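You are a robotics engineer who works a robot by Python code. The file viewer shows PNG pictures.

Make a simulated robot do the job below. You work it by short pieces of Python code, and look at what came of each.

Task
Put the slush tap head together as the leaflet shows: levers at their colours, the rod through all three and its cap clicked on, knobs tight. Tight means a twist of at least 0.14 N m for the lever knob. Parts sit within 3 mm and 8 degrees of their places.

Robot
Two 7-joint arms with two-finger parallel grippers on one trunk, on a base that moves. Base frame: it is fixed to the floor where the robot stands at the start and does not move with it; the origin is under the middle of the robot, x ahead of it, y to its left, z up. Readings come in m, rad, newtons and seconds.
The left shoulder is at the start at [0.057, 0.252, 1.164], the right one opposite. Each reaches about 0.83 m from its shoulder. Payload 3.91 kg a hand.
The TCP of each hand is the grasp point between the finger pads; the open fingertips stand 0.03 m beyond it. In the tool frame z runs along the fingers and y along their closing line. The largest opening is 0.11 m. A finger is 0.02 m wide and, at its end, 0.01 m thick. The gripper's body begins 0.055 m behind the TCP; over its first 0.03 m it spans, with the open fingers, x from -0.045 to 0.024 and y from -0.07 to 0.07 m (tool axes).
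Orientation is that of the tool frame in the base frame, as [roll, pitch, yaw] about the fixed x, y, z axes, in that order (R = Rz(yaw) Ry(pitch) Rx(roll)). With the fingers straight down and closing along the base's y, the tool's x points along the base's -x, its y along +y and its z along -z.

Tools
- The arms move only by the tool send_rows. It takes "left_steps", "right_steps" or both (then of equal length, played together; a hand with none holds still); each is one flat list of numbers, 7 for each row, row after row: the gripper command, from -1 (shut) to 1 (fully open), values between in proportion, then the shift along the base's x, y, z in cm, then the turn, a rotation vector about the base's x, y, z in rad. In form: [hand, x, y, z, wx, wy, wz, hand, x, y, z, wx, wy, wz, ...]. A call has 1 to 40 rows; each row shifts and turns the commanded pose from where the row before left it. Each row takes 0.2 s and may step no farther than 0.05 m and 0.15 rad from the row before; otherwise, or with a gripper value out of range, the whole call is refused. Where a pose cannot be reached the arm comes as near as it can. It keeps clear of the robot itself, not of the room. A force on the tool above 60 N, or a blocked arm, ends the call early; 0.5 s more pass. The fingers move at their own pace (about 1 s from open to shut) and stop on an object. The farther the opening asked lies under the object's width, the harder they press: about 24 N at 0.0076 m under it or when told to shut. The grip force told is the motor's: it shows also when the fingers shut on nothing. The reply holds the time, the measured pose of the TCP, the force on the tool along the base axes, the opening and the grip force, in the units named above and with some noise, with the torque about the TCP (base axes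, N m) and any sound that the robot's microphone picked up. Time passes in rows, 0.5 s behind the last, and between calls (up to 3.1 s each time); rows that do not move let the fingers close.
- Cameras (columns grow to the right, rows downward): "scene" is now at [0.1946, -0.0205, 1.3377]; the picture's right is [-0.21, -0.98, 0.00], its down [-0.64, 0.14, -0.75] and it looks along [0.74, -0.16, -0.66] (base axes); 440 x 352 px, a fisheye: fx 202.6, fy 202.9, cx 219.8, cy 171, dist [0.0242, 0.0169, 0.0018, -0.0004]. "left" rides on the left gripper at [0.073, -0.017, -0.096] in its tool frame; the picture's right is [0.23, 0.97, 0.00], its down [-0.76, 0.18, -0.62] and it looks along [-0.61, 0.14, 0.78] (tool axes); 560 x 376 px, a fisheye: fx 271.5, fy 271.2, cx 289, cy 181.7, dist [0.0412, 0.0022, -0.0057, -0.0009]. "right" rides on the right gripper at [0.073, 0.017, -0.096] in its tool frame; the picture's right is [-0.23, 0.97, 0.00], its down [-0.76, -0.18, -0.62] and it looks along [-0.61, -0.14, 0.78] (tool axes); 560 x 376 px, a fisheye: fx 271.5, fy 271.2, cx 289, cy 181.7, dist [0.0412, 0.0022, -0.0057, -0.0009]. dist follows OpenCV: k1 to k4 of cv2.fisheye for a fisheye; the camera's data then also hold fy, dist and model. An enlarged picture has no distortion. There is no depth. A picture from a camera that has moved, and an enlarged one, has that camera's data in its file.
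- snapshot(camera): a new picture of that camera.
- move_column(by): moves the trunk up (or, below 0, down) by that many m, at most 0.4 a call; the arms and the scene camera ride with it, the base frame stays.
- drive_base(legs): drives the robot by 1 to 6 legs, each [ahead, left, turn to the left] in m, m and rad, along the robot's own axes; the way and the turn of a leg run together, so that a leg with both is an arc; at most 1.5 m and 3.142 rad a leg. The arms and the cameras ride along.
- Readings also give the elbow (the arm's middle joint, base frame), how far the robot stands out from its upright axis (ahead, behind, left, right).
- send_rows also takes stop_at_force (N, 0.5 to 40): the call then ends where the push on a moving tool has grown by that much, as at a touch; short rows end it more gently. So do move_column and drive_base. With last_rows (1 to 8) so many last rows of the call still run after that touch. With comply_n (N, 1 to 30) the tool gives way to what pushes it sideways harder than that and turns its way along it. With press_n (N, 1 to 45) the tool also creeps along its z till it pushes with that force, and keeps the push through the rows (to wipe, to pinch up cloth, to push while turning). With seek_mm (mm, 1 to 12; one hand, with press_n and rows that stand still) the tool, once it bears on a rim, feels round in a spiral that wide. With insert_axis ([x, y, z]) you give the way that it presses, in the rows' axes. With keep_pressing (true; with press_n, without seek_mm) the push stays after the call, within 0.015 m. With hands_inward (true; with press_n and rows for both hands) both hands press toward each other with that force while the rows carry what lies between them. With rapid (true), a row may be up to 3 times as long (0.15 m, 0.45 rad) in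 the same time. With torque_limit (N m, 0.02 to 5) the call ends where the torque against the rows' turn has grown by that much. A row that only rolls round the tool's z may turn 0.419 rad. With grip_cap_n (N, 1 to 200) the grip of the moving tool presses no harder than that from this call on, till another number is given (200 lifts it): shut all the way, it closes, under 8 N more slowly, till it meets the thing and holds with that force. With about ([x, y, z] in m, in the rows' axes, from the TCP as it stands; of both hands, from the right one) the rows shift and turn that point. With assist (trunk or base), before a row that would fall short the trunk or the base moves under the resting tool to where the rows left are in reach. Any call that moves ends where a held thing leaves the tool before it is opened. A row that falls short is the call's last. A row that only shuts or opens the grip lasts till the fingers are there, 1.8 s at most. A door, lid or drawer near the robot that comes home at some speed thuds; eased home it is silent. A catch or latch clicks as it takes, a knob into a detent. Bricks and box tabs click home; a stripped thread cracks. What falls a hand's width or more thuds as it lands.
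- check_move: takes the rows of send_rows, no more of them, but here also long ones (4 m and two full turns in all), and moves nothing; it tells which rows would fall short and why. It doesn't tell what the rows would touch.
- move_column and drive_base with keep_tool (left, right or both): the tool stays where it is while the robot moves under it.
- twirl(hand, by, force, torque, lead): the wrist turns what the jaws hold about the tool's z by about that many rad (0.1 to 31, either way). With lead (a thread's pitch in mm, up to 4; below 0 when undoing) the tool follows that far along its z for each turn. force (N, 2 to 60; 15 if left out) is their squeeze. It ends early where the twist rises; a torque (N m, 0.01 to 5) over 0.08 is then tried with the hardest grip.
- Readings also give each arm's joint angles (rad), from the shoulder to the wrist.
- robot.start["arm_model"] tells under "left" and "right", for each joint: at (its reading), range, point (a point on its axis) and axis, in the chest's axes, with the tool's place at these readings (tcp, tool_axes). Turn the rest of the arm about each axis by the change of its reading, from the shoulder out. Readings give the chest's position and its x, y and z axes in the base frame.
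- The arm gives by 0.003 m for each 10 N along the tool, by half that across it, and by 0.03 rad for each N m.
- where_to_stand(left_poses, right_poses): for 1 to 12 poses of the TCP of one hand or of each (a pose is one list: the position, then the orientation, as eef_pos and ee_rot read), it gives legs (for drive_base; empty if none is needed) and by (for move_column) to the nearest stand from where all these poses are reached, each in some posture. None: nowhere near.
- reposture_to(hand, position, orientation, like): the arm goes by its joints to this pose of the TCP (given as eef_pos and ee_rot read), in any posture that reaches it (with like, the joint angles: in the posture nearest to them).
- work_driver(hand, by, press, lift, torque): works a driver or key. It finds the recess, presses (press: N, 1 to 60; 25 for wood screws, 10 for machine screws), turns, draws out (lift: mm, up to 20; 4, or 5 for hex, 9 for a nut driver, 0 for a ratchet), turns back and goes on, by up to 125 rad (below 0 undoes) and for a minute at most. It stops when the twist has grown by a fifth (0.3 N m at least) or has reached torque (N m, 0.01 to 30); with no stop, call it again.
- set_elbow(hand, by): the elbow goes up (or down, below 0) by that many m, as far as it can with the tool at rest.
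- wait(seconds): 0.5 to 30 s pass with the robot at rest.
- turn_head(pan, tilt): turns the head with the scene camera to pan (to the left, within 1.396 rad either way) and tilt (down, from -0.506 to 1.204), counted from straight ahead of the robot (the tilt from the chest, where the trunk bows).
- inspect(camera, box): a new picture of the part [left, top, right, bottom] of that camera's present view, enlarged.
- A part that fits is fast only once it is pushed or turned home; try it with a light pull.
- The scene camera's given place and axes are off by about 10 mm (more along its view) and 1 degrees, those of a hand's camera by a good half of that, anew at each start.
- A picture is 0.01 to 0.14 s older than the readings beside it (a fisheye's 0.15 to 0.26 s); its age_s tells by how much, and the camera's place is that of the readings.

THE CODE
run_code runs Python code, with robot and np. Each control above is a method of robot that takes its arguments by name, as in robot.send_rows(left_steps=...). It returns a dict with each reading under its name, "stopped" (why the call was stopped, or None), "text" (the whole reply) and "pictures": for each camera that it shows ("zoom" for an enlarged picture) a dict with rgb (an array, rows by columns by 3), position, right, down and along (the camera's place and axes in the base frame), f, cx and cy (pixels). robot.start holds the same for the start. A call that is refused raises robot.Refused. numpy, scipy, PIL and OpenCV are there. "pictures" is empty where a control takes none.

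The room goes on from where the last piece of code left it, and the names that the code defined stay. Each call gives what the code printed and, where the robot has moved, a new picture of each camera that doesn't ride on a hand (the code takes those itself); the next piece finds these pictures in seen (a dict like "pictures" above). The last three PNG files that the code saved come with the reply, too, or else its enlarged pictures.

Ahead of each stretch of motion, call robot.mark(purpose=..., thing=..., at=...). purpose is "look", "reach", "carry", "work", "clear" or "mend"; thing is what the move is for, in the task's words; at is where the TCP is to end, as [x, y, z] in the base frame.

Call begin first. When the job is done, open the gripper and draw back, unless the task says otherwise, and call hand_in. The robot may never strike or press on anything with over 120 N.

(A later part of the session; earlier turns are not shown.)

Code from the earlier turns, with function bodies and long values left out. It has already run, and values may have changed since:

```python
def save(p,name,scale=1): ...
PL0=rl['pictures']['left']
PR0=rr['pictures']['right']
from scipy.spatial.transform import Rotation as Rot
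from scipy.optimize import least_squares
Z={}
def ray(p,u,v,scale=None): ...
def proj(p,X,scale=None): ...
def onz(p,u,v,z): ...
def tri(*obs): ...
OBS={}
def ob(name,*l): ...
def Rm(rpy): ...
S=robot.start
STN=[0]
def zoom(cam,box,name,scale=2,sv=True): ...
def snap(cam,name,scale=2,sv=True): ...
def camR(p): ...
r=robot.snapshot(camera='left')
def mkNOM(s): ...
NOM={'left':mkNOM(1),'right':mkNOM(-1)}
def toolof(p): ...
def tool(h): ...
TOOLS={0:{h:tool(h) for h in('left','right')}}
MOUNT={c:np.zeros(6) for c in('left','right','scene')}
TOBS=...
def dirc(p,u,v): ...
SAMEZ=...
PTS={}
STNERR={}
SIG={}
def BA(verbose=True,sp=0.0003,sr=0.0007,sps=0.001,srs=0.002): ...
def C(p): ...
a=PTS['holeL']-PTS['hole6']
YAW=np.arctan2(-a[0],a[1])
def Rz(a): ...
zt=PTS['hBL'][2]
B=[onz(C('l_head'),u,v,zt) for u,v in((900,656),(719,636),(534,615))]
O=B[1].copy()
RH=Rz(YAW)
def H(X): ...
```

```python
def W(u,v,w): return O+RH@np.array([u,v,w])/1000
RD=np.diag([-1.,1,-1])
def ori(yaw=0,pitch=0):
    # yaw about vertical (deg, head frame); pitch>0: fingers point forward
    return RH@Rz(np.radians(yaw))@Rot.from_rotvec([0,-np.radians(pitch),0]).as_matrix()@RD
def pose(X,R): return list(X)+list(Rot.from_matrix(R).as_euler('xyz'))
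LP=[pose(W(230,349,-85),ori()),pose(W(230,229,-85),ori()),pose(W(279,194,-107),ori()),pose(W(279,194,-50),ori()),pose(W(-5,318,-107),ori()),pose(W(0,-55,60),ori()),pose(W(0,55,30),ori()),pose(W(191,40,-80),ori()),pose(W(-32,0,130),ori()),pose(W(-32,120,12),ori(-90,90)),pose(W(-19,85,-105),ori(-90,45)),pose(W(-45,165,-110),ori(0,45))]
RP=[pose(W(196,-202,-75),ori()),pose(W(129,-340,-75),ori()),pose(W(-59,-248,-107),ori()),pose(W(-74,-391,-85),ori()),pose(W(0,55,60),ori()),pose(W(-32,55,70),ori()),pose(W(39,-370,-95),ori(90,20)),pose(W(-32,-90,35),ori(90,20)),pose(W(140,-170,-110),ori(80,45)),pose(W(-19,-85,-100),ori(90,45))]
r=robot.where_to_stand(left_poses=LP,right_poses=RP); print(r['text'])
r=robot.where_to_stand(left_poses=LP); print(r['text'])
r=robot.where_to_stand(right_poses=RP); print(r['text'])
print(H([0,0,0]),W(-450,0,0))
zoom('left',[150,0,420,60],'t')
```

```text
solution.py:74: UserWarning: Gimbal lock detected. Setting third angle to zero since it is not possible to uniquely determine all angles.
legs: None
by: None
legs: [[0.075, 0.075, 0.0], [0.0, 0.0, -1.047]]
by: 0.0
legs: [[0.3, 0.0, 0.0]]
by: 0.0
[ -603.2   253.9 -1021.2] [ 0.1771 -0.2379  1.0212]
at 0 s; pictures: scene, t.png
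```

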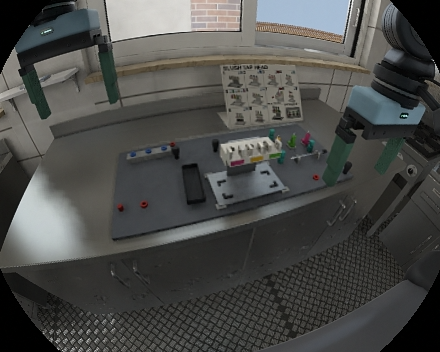

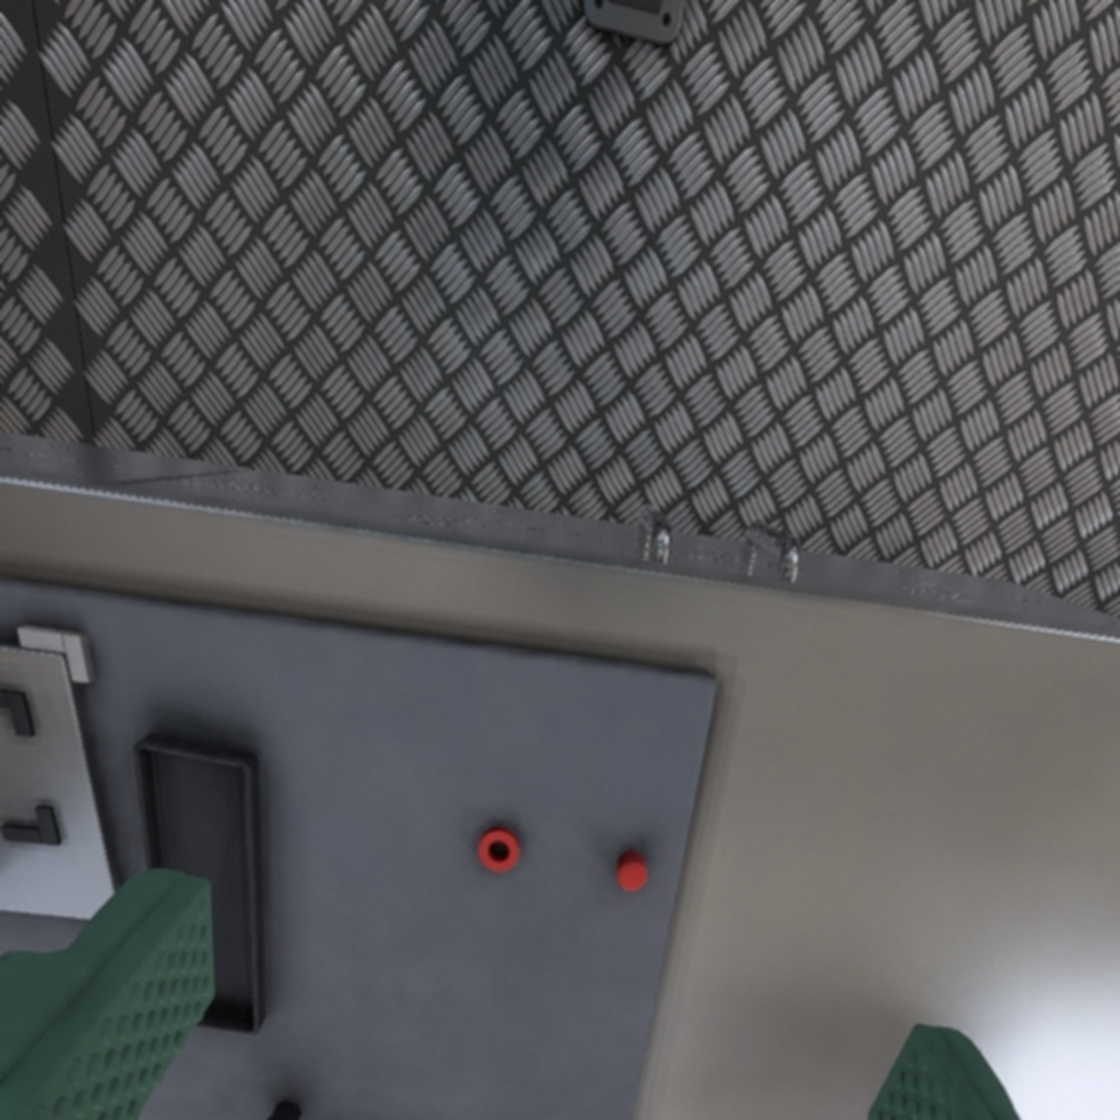

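```python
import warnings; warnings.filterwarnings('ignore')
print(onz(C('t'),660,42,0.1),onz(C('t'),660,42,0.25), H(onz(C('t'),662,555,0.78)))
AM=robot.start['arm_model']
def rotm(a,t):
    K=np.array([[0,-a[2],a[1]],[a[2],0,-a[0]],[-a[1],a[0],0]]); return np.eye(3)+np.sin(t)*K+(1-np.cos(t))*K@K
ARM={h:dict(at=np.array(AM[h]['at']),rng=np.array(AM[h]['range']),pt=np.array(AM[h]['point']),ax=np.array([np.array(a)/np.linalg.norm(a) for a in AM[h]['axis']]),tcp=np.array(AM[h]['tcp']),R=np.array(AM[h]['tool_axes']).T) for h in('left','right')}
def fk(h,q,full=False):
    A=ARM[h]; R=np.eye(3); t=np.zeros(3); P=[];AX=[]
    for i in range(7):
        P.append(R@A['pt'][i]+t); AX.append(R@A['ax'][i])
        Ri=rotm(A['ax'][i],q[i]-A['at'][i]); t=t+R@(A['pt'][i]-Ri@A['pt'][i]); R=R@Ri
    X=R@A['tcp']+t; Rt=R@A['R']
    return (X,Rt,np.array(P),np.array(AX)) if full else (X,Rt)
def chest(S): return np.array(S['chest position']),np.array(S['chest axes']).T
cp,cR=chest(S)
for h in('left','right'):
    X,R=fk(h,S[h+'_joint angles']); print(cp+cR@X,(cR@R).round(3))
def ik(h,X,R,q0,cp,cR,it=80):
    A=ARM[h]; Xc=cR.T@(X-cp); Rc=cR.T@R; q=np.array(q0,float); lo,hi=A['rng'].T; mid=(lo+hi)/2
    for k in range(it):
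        x,r,P,AX=fk(h,q,True)
        e=np.r_[Xc-x,0.3*Rot.from_matrix(Rc@r.T).as_rotvec()]
        J=np.vstack([np.cross(AX,x-P).T,0.3*AX.T])
        Ji=J.T@np.linalg.inv(J@J.T+1e-4*np.eye(6))
        g=np.clip((lo+0.35-q),0,None)-np.clip((q-(hi-0.35)),0,None)
        dq=Ji@e+(np.eye(7)-Ji@J)@g*(0.5 if k<it-15 else 0)
        n=np.abs(dq).max()
        if n>0.3: dq*=0.3/n
        q=np.clip(q+dq,lo+0.02,hi-0.02)
        if n<1e-4: break
    return q,np.linalg.norm(e),np.minimum(q-lo,hi-q).min()
def stand(u,v,yaw=0):
    b=W(u,v,0);b[2]=0; Rb=RH@Rz(np.radians(yaw)); return b+Rb@cp,Rb@cR
for st in ((-450,0),(-450,60),(-420,30)):
    c1,c2=stand(*st); print(st)
    for h,PP in(('left',LP),('right',RP)):
        out=[]
        for P in PP:
            X=np.array(P[:3]);R=Rm(P[3:]); q,e,m=ik(h,X,R,S[h+'_joint angles'],c1,c2)
            out.append(f'{e*1000:.0f}/{m:.2f}/{q[3]:.1f}')
        print(h,out)
```

```text
[0.1227 0.1427 0.1   ] [0.1568 0.1404 0.25  ] [-137.8  391.4 -241.2]
[0.48   0.1385 1.2678] [[-1.    -0.002 -0.001]
 [-0.002  1.    -0.   ]
 [ 0.001 -0.    -1.   ]]
[ 0.3425 -0.2641  1.1836] [[-1.    -0.001  0.002]
 [-0.001  1.    -0.001]
 [-0.002 -0.001 -1.   ]]
(-450, 0)
left ['6/0.02/0.6', '0/0.25/0.7', '36/0.02/0.1', '29/0.18/0.4', '0/0.52/2.0', '0/0.43/1.5', '0/0.45/1.8', '0/0.39/0.7', '0/0.35/1.7', '295/0.02/2.0', '223/0.02/2.0', '5/0.02/2.5']
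right ['117/0.02/1.1', '0/0.19/1.4', '0/0.29/2.2', '0/0.33/2.2', '236/0.02/1.7', '224/0.02/1.8', '0/0.48/1.7', '0/0.13/2.1', '0/0.10/1.4', '0/0.17/2.0']
(-450, 60)
left ['0/0.15/0.7', '0/0.31/0.6', '42/0.02/0.1', '37/0.25/0.4', '0/0.49/2.0', '0/0.28/1.3', '0/0.47/1.7', '1/0.06/0.2', '0/0.35/1.5', '298/0.02/2.1', '173/0.02/2.0', '0/0.10/2.4']
right ['66/0.02/1.0', '0/0.26/1.3', '0/0.31/2.2', '0/0.44/2.1', '160/0.02/1.8', '148/0.02/1.8', '0/0.51/1.6', '0/0.29/2.1', '0/0.10/1.4', '0/0.31/2.0']
(-420, 30)
left ['0/0.24/0.9', '0/0.45/1.0', '9/0.05/0.1', '5/0.05/0.1', '0/0.39/2.1', '0/0.40/1.5', '0/0.48/1.8', '0/0.41/0.9', '0/0.37/1.7', '288/0.02/2.2', '167/0.02/2.1', '24/0.02/2.5']
right ['43/0.02/1.2', '0/0.31/1.5', '0/0.19/2.3', '0/0.28/2.2', '187/0.02/1.8', '178/0.02/1.9', '0/0.59/1.7', '0/0.25/2.2', '0/0.15/1.5', '0/0.28/2.1']
at 0 s; pictures: none, as the robot has not moved
```

```python
rng=np.random.default_rng(0)
def ikm(h,X,R,c1,c2,n=8,q0=None):
    best=None; lo,hi=ARM[h]['rng'].T
    for k in range(n):
        qq=q0 if (k==0 and q0 is not None) else lo+(hi-lo)*(0.15+0.7*rng.random(7))
        q,e,m=ik(h,X,R,qq,c1,c2,60)
        sc=m-e*50
        if best is None or sc>best[0]: best=(sc,q,e,m)
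    return best[1:]
import time
t=time.time()
for st in ((-390,30),):
    c1,c2=stand(*st); print(st)
    for h,PP in(('left',LP),('right',RP)):
        for P in PP:
            X=np.array(P[:3]);R=Rm(P[3:]); q,e,m=ikm(h,X,R,c1,c2,10,S[h+'_joint angles'])
            print(h,H(X),f'{e*1000:.0f} {m:.2f}',q.round(2),H(c1+c2@fk(h,q,True)[2][3]))
print(time.time()-t)
zoom('right',[200,0,560,80],'t',1)
```

```text
(-390, 30)
left [230. 349. -85.] 0 0.35 [ 1.97  0.67 -1.66  1.16 -1.55  1.47 -2.65] [-54.1 466.2 134.4]
left [230. 229. -85.] 0 0.54 [ 1.98  0.47 -1.67  1.17 -1.54  1.47 -2.43] [-22.  404.7 135.4]
left [ 279.  194. -107.] 0 0.38 [ 1.93  0.2  -1.67  0.71 -1.53  1.45 -2.63] [ -1.3 318.3 118.5]
left [279. 194. -50.] 0 0.39 [ 2.01  0.22 -1.65  0.75 -1.5   1.54 -2.61] [ -1.1 323.5 148.3]
left [  -5.  318. -107.] 0 0.28 [ 1.96  1.15 -1.74  2.24 -1.71  1.42 -2.05] [-170.5  573.8  132.5]
left [  0. -55.  60.] 0 0.41 [ 2.33  0.   -1.6   1.62 -1.23  1.53 -1.54] [-18.5 253.1 253.5]
left [-0. 55. 30.] 0 0.49 [ 2.27  0.33 -1.62  1.95 -1.31  1.51 -1.54] [-20.3 362.8 230. ]
left [191.  40. -80.] 0 0.49 [ 2.    0.09 -1.71  1.1  -1.5   1.46 -2.14] [  1.6 281.5 142.8]
left [-32.  -0. 130.] 0 0.40 [ 2.46  0.17 -1.5   1.79 -1.09  1.61 -1.5 ] [-36.1 307.6 295. ]
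left [-32. 120.  12.] 0 0.26 [ 1.31  1.13 -1.26  2.26 -0.29  0.48  1.43] [-195.5  569.9   44. ]
left [ -19.   85. -105.] 0 0.29 [ 1.82  0.85 -1.77  2.22  1.47 -0.61 -0.27] [-94.6 511.4  95.2]
left [ -45.  165. -110.] 56 0.02 [ 1.62  0.63 -1.84  2.49  0.27 -1.9   1.88] [-69.1 455.3  32.9]
right [ 196. -202.  -75.] 0 0.39 [ 1.84  0.62 -1.41  1.39 -1.71  1.62 -2.38] [ -47.2 -391.8  104.1]
right [ 129. -340.  -75.] 0 0.43 [ 1.82  1.03 -1.42  1.66  1.48 -1.58  0.62] [-139.  -493.2  114.2]
right [ -59. -248. -107.] 0 0.09 [ 1.16  1.13 -0.89  2.43  1.29 -1.75  1.15] [-208.8 -513.9   36.6]
right [ -74. -391.  -85.] 0 0.19 [ 0.2   2.23 -0.33  2.32  1.76 -0.74  0.63] [-262.5 -491.8  327.7]
right [-0. 55. 60.] 0 0.36 [ 2.21  0.18 -1.48  1.8  -1.33  1.65 -1.5 ] [  -8.4 -251.9  218.5]
right [-32.  55.  70.] 0 0.46 [ 2.34  0.18 -1.55  1.88 -1.22  1.55 -1.44] [ -20.1 -253.4  257.3]
right [  39. -370.  -95.] 0 0.66 [-0.45  1.87  0.55  1.86  2.02 -1.06 -1.26] [-230.4 -536.1  195.4]
right [-32. -90.  35.] 0 0.21 [ 1.68  0.74 -0.97  2.3   1.68 -1.66 -0.05] [ -78.  -429.5   80.1]
right [ 140. -170. -110.] 0 0.76 [ 1.47  0.94 -1.21  1.68 -1.28  0.97  2.24] [-138.  -475.5   44.5]
right [ -19.  -85. -100.] 0 0.27 [ 2.21  0.94 -2.22  2.25 -1.29  0.4   2.5 ] [-118.5 -477.3  171.7]
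9.61081337928772
at 0 s; pictures: t.png
```

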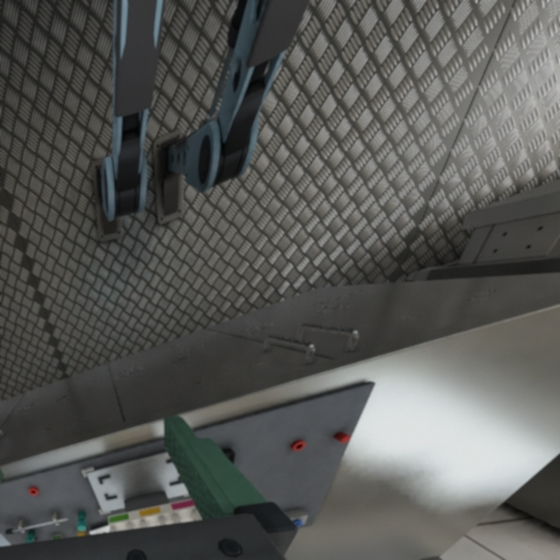

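```python
p=C('t')
def ony(p,u,v,y):
    o,d=ray(p,u,v); return o+d*(y-o[1])/d[1]
print(onz(p,108,240,0.02),onz(p,168,222,0.02))
for uv in ((125,218),(135,100),(155,20)): print('right leg',ony(p,*uv,-0.13),ony(p,*uv,-0.1))
for uv in ((205,190),(250,160),(280,60),(305,5)): print('left leg',ony(p,*uv,0.13),ony(p,*uv,0.1))
r=robot.where_to_stand(left_poses=[pose(W(420,100,-50),ori())]); print(r['text'])
r=robot.where_to_stand(left_poses=[pose(W(360,100,-50),ori())]); print(r['text'])
r=robot.where_to_stand(left_poses=[pose(W(279,194,-107),ori())]); print(r['text'])
```

```text
[ 0.1055 -0.1247  0.02  ] [0.1094 0.1057 0.02  ]
right leg [ 0.1473 -0.13    0.5384] [ 0.1145 -0.1     0.3376]
right leg [ 0.0705 -0.13    0.7142] [ 0.0167 -0.1     0.5614]
right leg [ 0.073  -0.13    0.8305] [ 0.0199 -0.1     0.7095]
left leg [0.1058 0.13   0.2971] [0.1189 0.1    0.3763]
left leg [0.123  0.13   0.5225] [0.1347 0.1    0.5834]
left leg [0.0386 0.13   0.5745] [0.0572 0.1    0.6312]
left leg [0.0164 0.13   0.6164] [0.0367 0.1    0.6697]
legs: [[0.225, -0.075, 0.0], [0.0, 0.0, -1.047]]
by: 0.0
legs: [[0.225, -0.075, 0.0], [0.0, 0.0, -1.047]]
by: 0.0
legs: [[0.3, 0.0, 0.0], [0.0, 0.0, -0.262]]
by: 0.0
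at 0 s; pictures: scene
```

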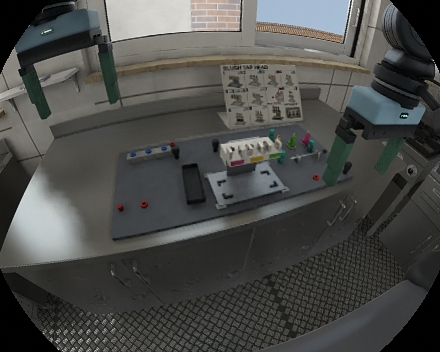

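```python
LOG=[]
def upd(r,pr=True):
    global S
    S=r; STN[0]+=1
    TOOLS[STN[0]]={h:tool(h) for h in('left','right')}
    for h in('left','right'): LOG.append((h,np.array(r[h+'_eef_pos']),Rm(r[h+'_ee_rot']),*TOOLS[STN[0]][h]))
    if pr: print(r['text'])
    return r
b=W(-405,20,0); d=b[:2]-np.array([0.0007,0.0019]); th=YAW-0.001
V=np.array([[np.sin(th),-(1-np.cos(th))],[1-np.cos(th),np.sin(th)]])/th
leg=list(np.linalg.solve(V,d))+[th]; print(b,leg)
robot.mark(purpose='reach',thing='blue nozzle',at=list(W(230,229,-85)))
r=robot.drive_base(legs=[[float(x) for x in leg]]); print(r['text'])
r=upd(robot.turn_head(pan=0.0,tilt=0.92))
snap('left','a'); snap('right','b'); snap('scene','c')
```

```text
[ 0.2199 -0.2137  1.0212] [np.float64(0.20870629716535358), np.float64(-0.22590128893451383), np.float64(0.09588094604033555)]
time_s: 3.0
left_eef_pos: [0.6798, -0.0291, 1.2691]
left_ee_rot: [-3.142, 0.001, -3.036]
left_contact_force: [0.0, 0.7, -0.4]
left_moment: [0.02, 0.02, 0.01]
left_grip_width: 0.1101
left_finger_force: 0.0
left_joint angles: [2.506, 0.45, -1.426, 1.408, -1.138, 1.988, -2.054]
left_elbow: [0.5047, 0.188, 1.3226]
right_eef_pos: [0.5848, -0.4446, 1.1819]
right_ee_rot: [3.141, 0.002, -3.037]
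right_contact_force: [0.6, -0.2, -0.6]
right_moment: [-0.02, 0.0, -0.05]
right_grip_width: 0.11
right_finger_force: 0.1
right_joint angles: [0.182, 2.281, 0.716, 2.166, 2.344, -1.468, 0.901]
right_elbow: [0.3997, -0.6909, 1.3859]
trunk travel left (down, up): [-0.425, 0.089]
robot x, y, heading: [0.2179, -0.2152, 0.102]
stands out: [0.529, 0.28, 0.442, 0.57]
chest position: [0.2562, -0.2128, 1.171]
chest axes: [[0.9081, 0.0947, -0.408], [-0.1036, 0.9946, 0.0003], [0.4058, 0.042, 0.913]]
head pan, tilt: [-0.216, 0.719]
time_s: 4.2
left_eef_pos: [0.6797, -0.0289, 1.2691]
left_ee_rot: [-3.142, 0.001, -3.036]
left_contact_force: [0.2, -0.2, -0.6]
left_moment: [0.02, -0.02, -0.01]
left_grip_width: 0.1101
left_finger_force: 0.0
left_joint angles: [2.506, 0.45, -1.426, 1.408, -1.138, 1.988, -2.054]
left_elbow: [0.5047, 0.188, 1.3226]
right_eef_pos: [0.5848, -0.4444, 1.1821]
right_ee_rot: [3.141, 0.002, -3.037]
right_contact_force: [-0.6, 0.0, -0.2]
right_moment: [-0.02, 0.02, 0.01]
right_grip_width: 0.11
right_finger_force: 0.1
right_joint angles: [0.182, 2.281, 0.716, 2.166, 2.344, -1.468, 0.899]
right_elbow: [0.3997, -0.6909, 1.3859]
trunk travel left (down, up): [-0.425, 0.089]
robot x, y, heading: [0.218, -0.2153, 0.103]
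stands out: [0.529, 0.28, 0.442, 0.57]
chest position: [0.2562, -0.2127, 1.171]
chest axes: [[0.9081, 0.0947, -0.4079], [-0.1037, 0.9946, 0.0], [0.4057, 0.0423, 0.913]]
head pan, tilt: [-0.002, 0.918]
at 4 s; pictures: scene, a.png, b.png, c.png
```

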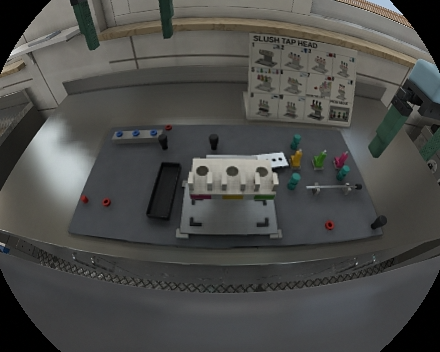

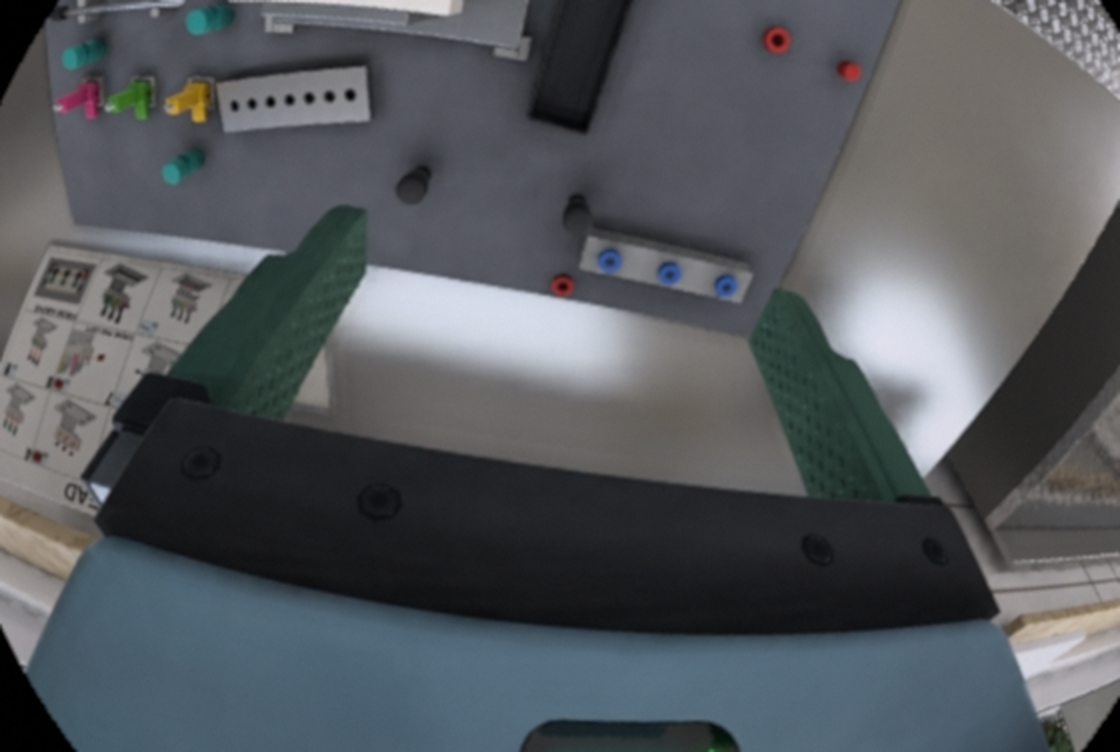

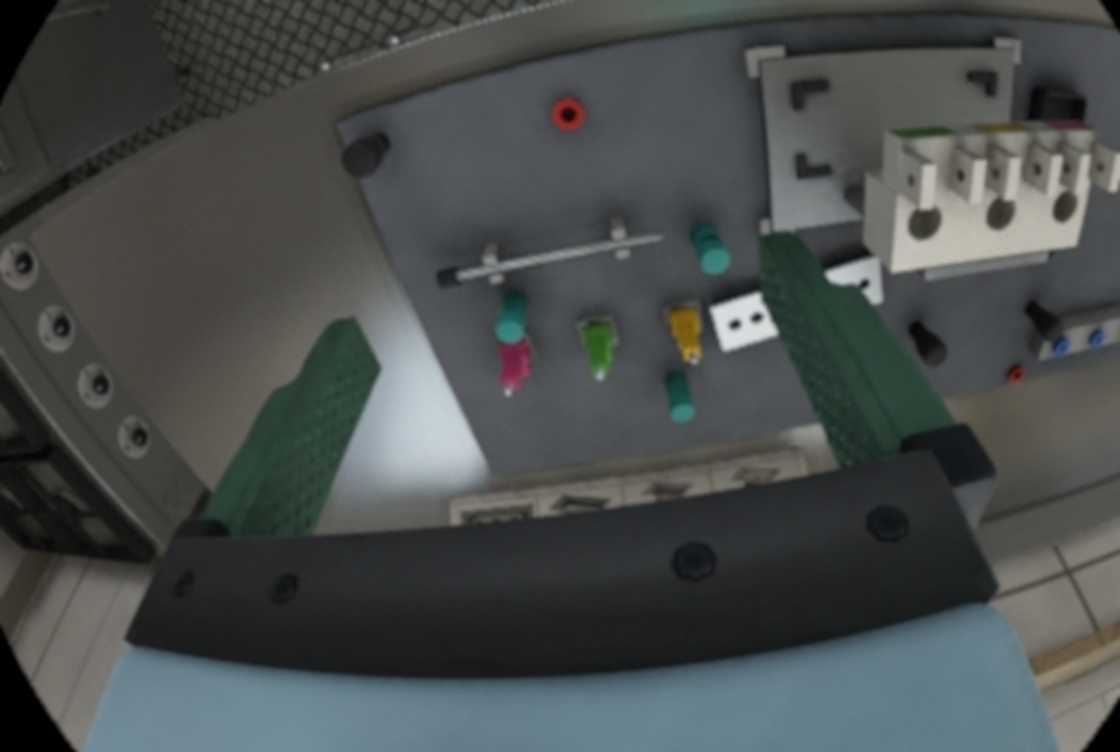

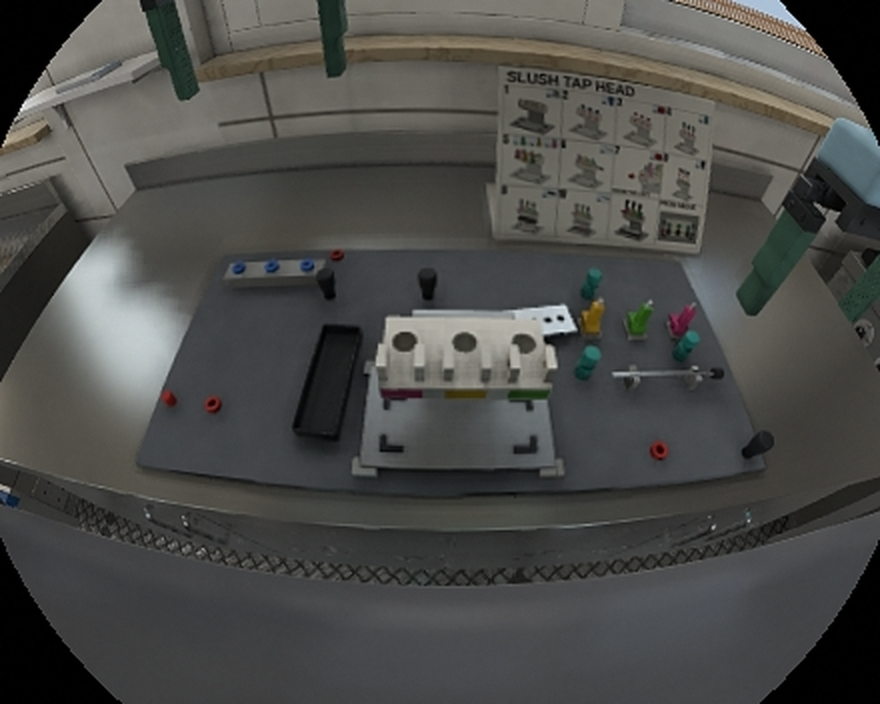

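```python
zoom('scene',[182,140,284,242],'s1_head')
zoom('right',[420,40,560,160],'r1_head')
zoom('left',[265,85,385,165],'l1_noz')
```

```text
at 4 s; pictures: s1_head.png, r1_head.png, l1_noz.png
```

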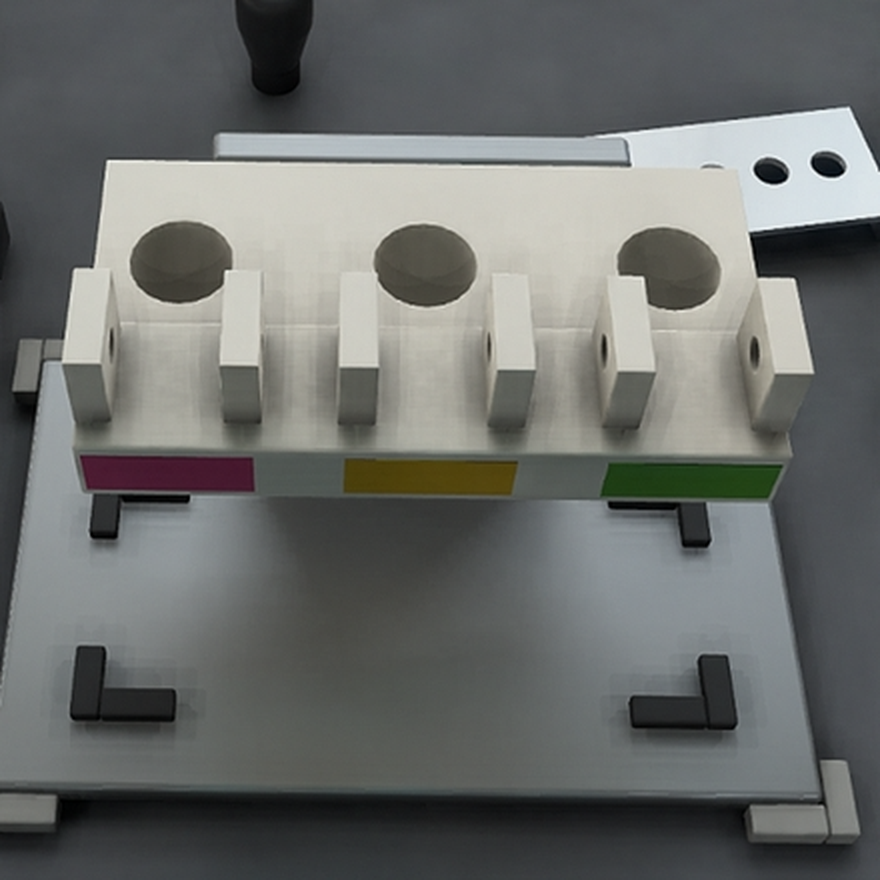

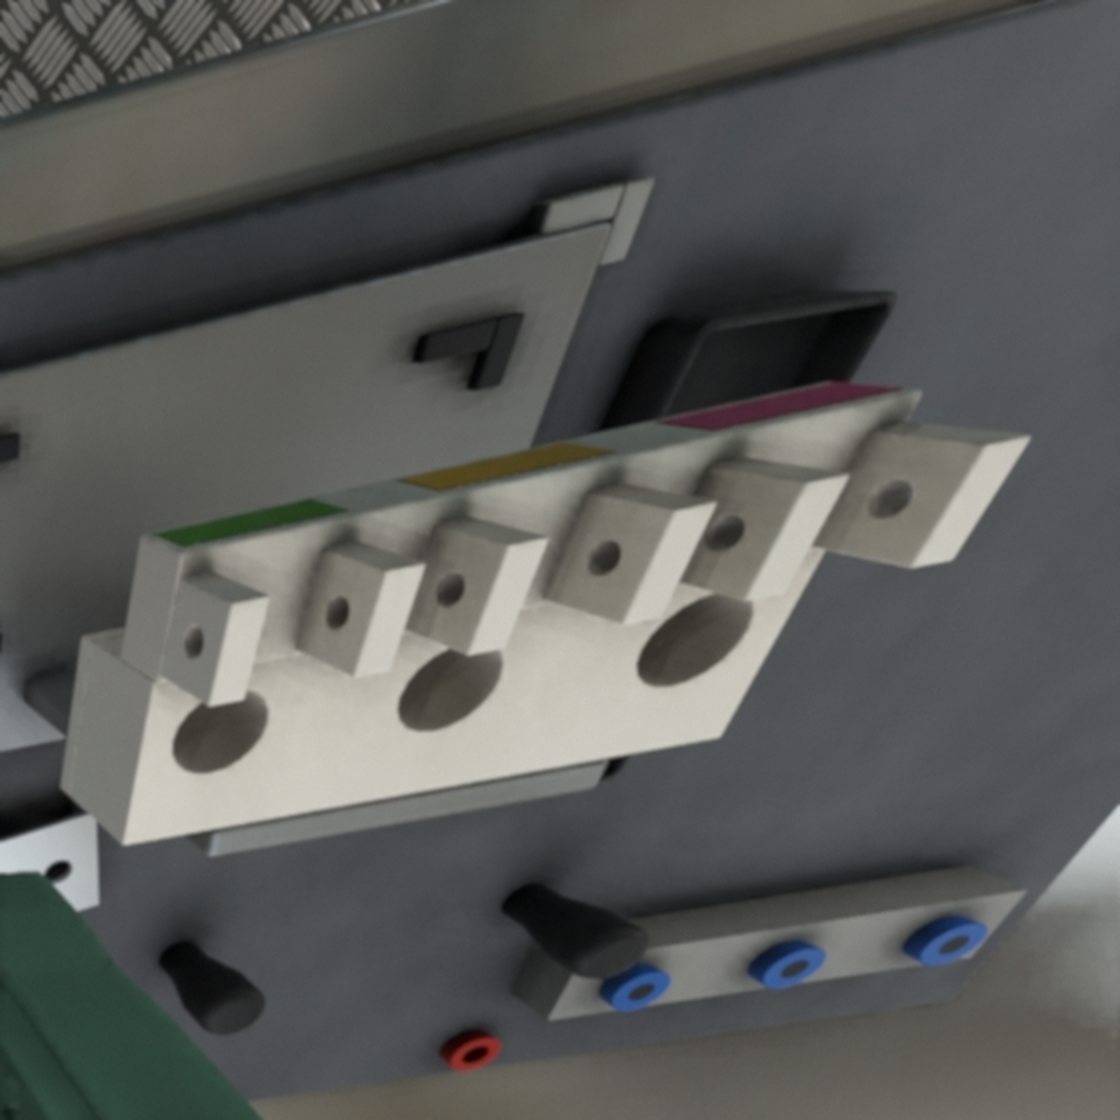

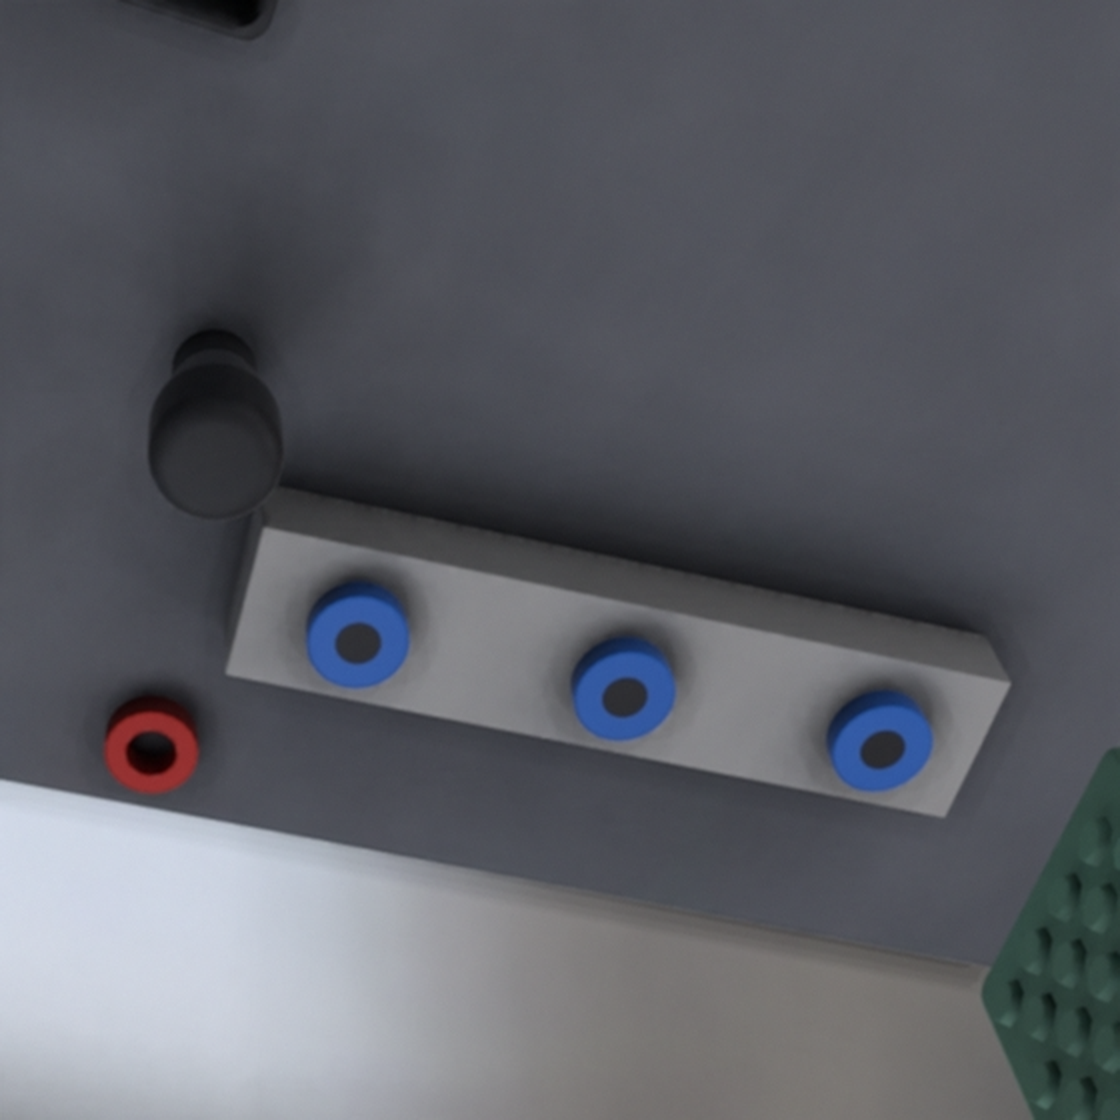

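```python
zoom('scene',[275,128,365,200],'s1_lev')
zoom('right',[210,90,385,220],'r1_lev')
zoom('left',[20,0,195,110],'l1_lev')
```

```text
at 4 s; pictures: s1_lev.png, r1_lev.png, l1_lev.png
```

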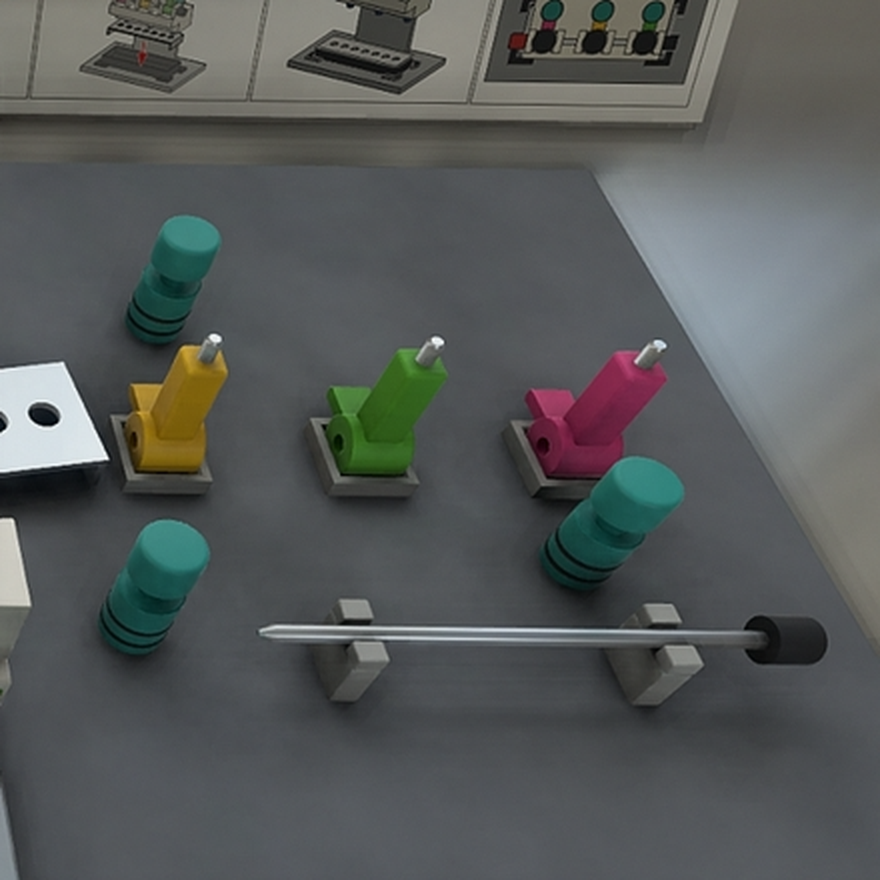

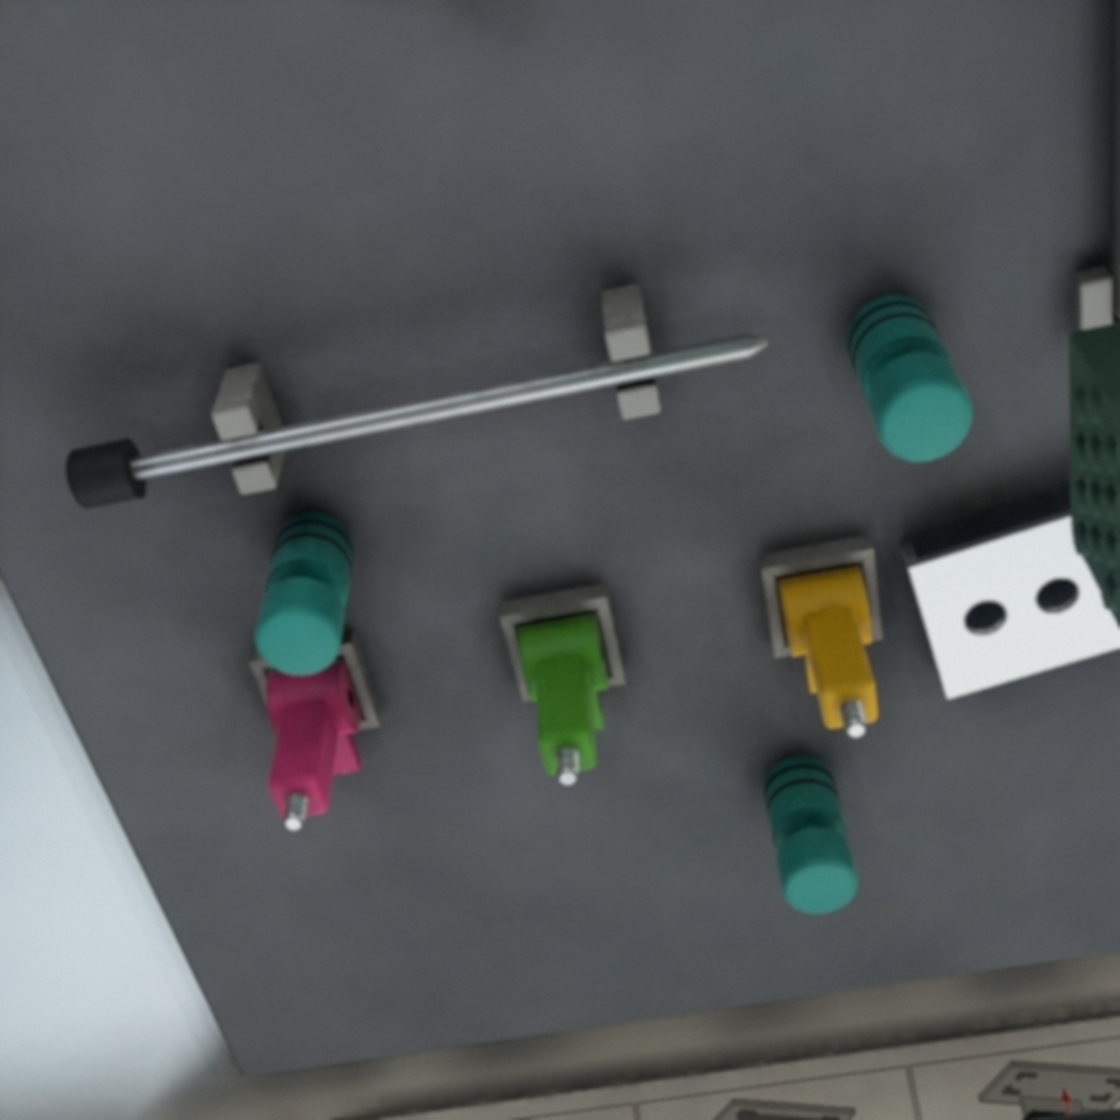

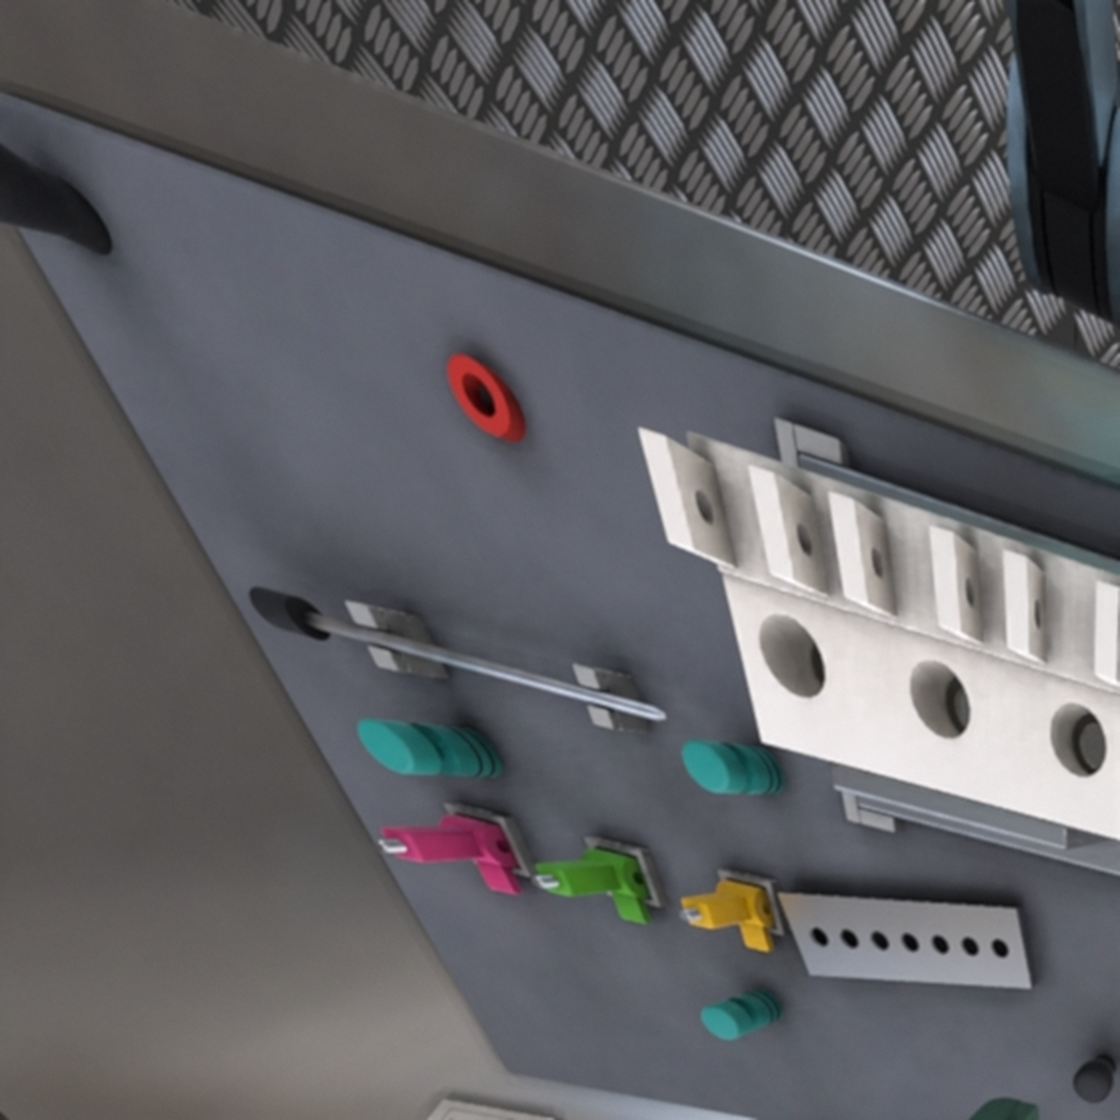

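```python
zoom('scene',[248,42,304,98],'a')
zoom('scene',[298,44,356,100],'b')
zoom('scene',[276,88,352,126],'c',3)
```

```text
at 4 s; pictures: a.png, b.png, c.png
```

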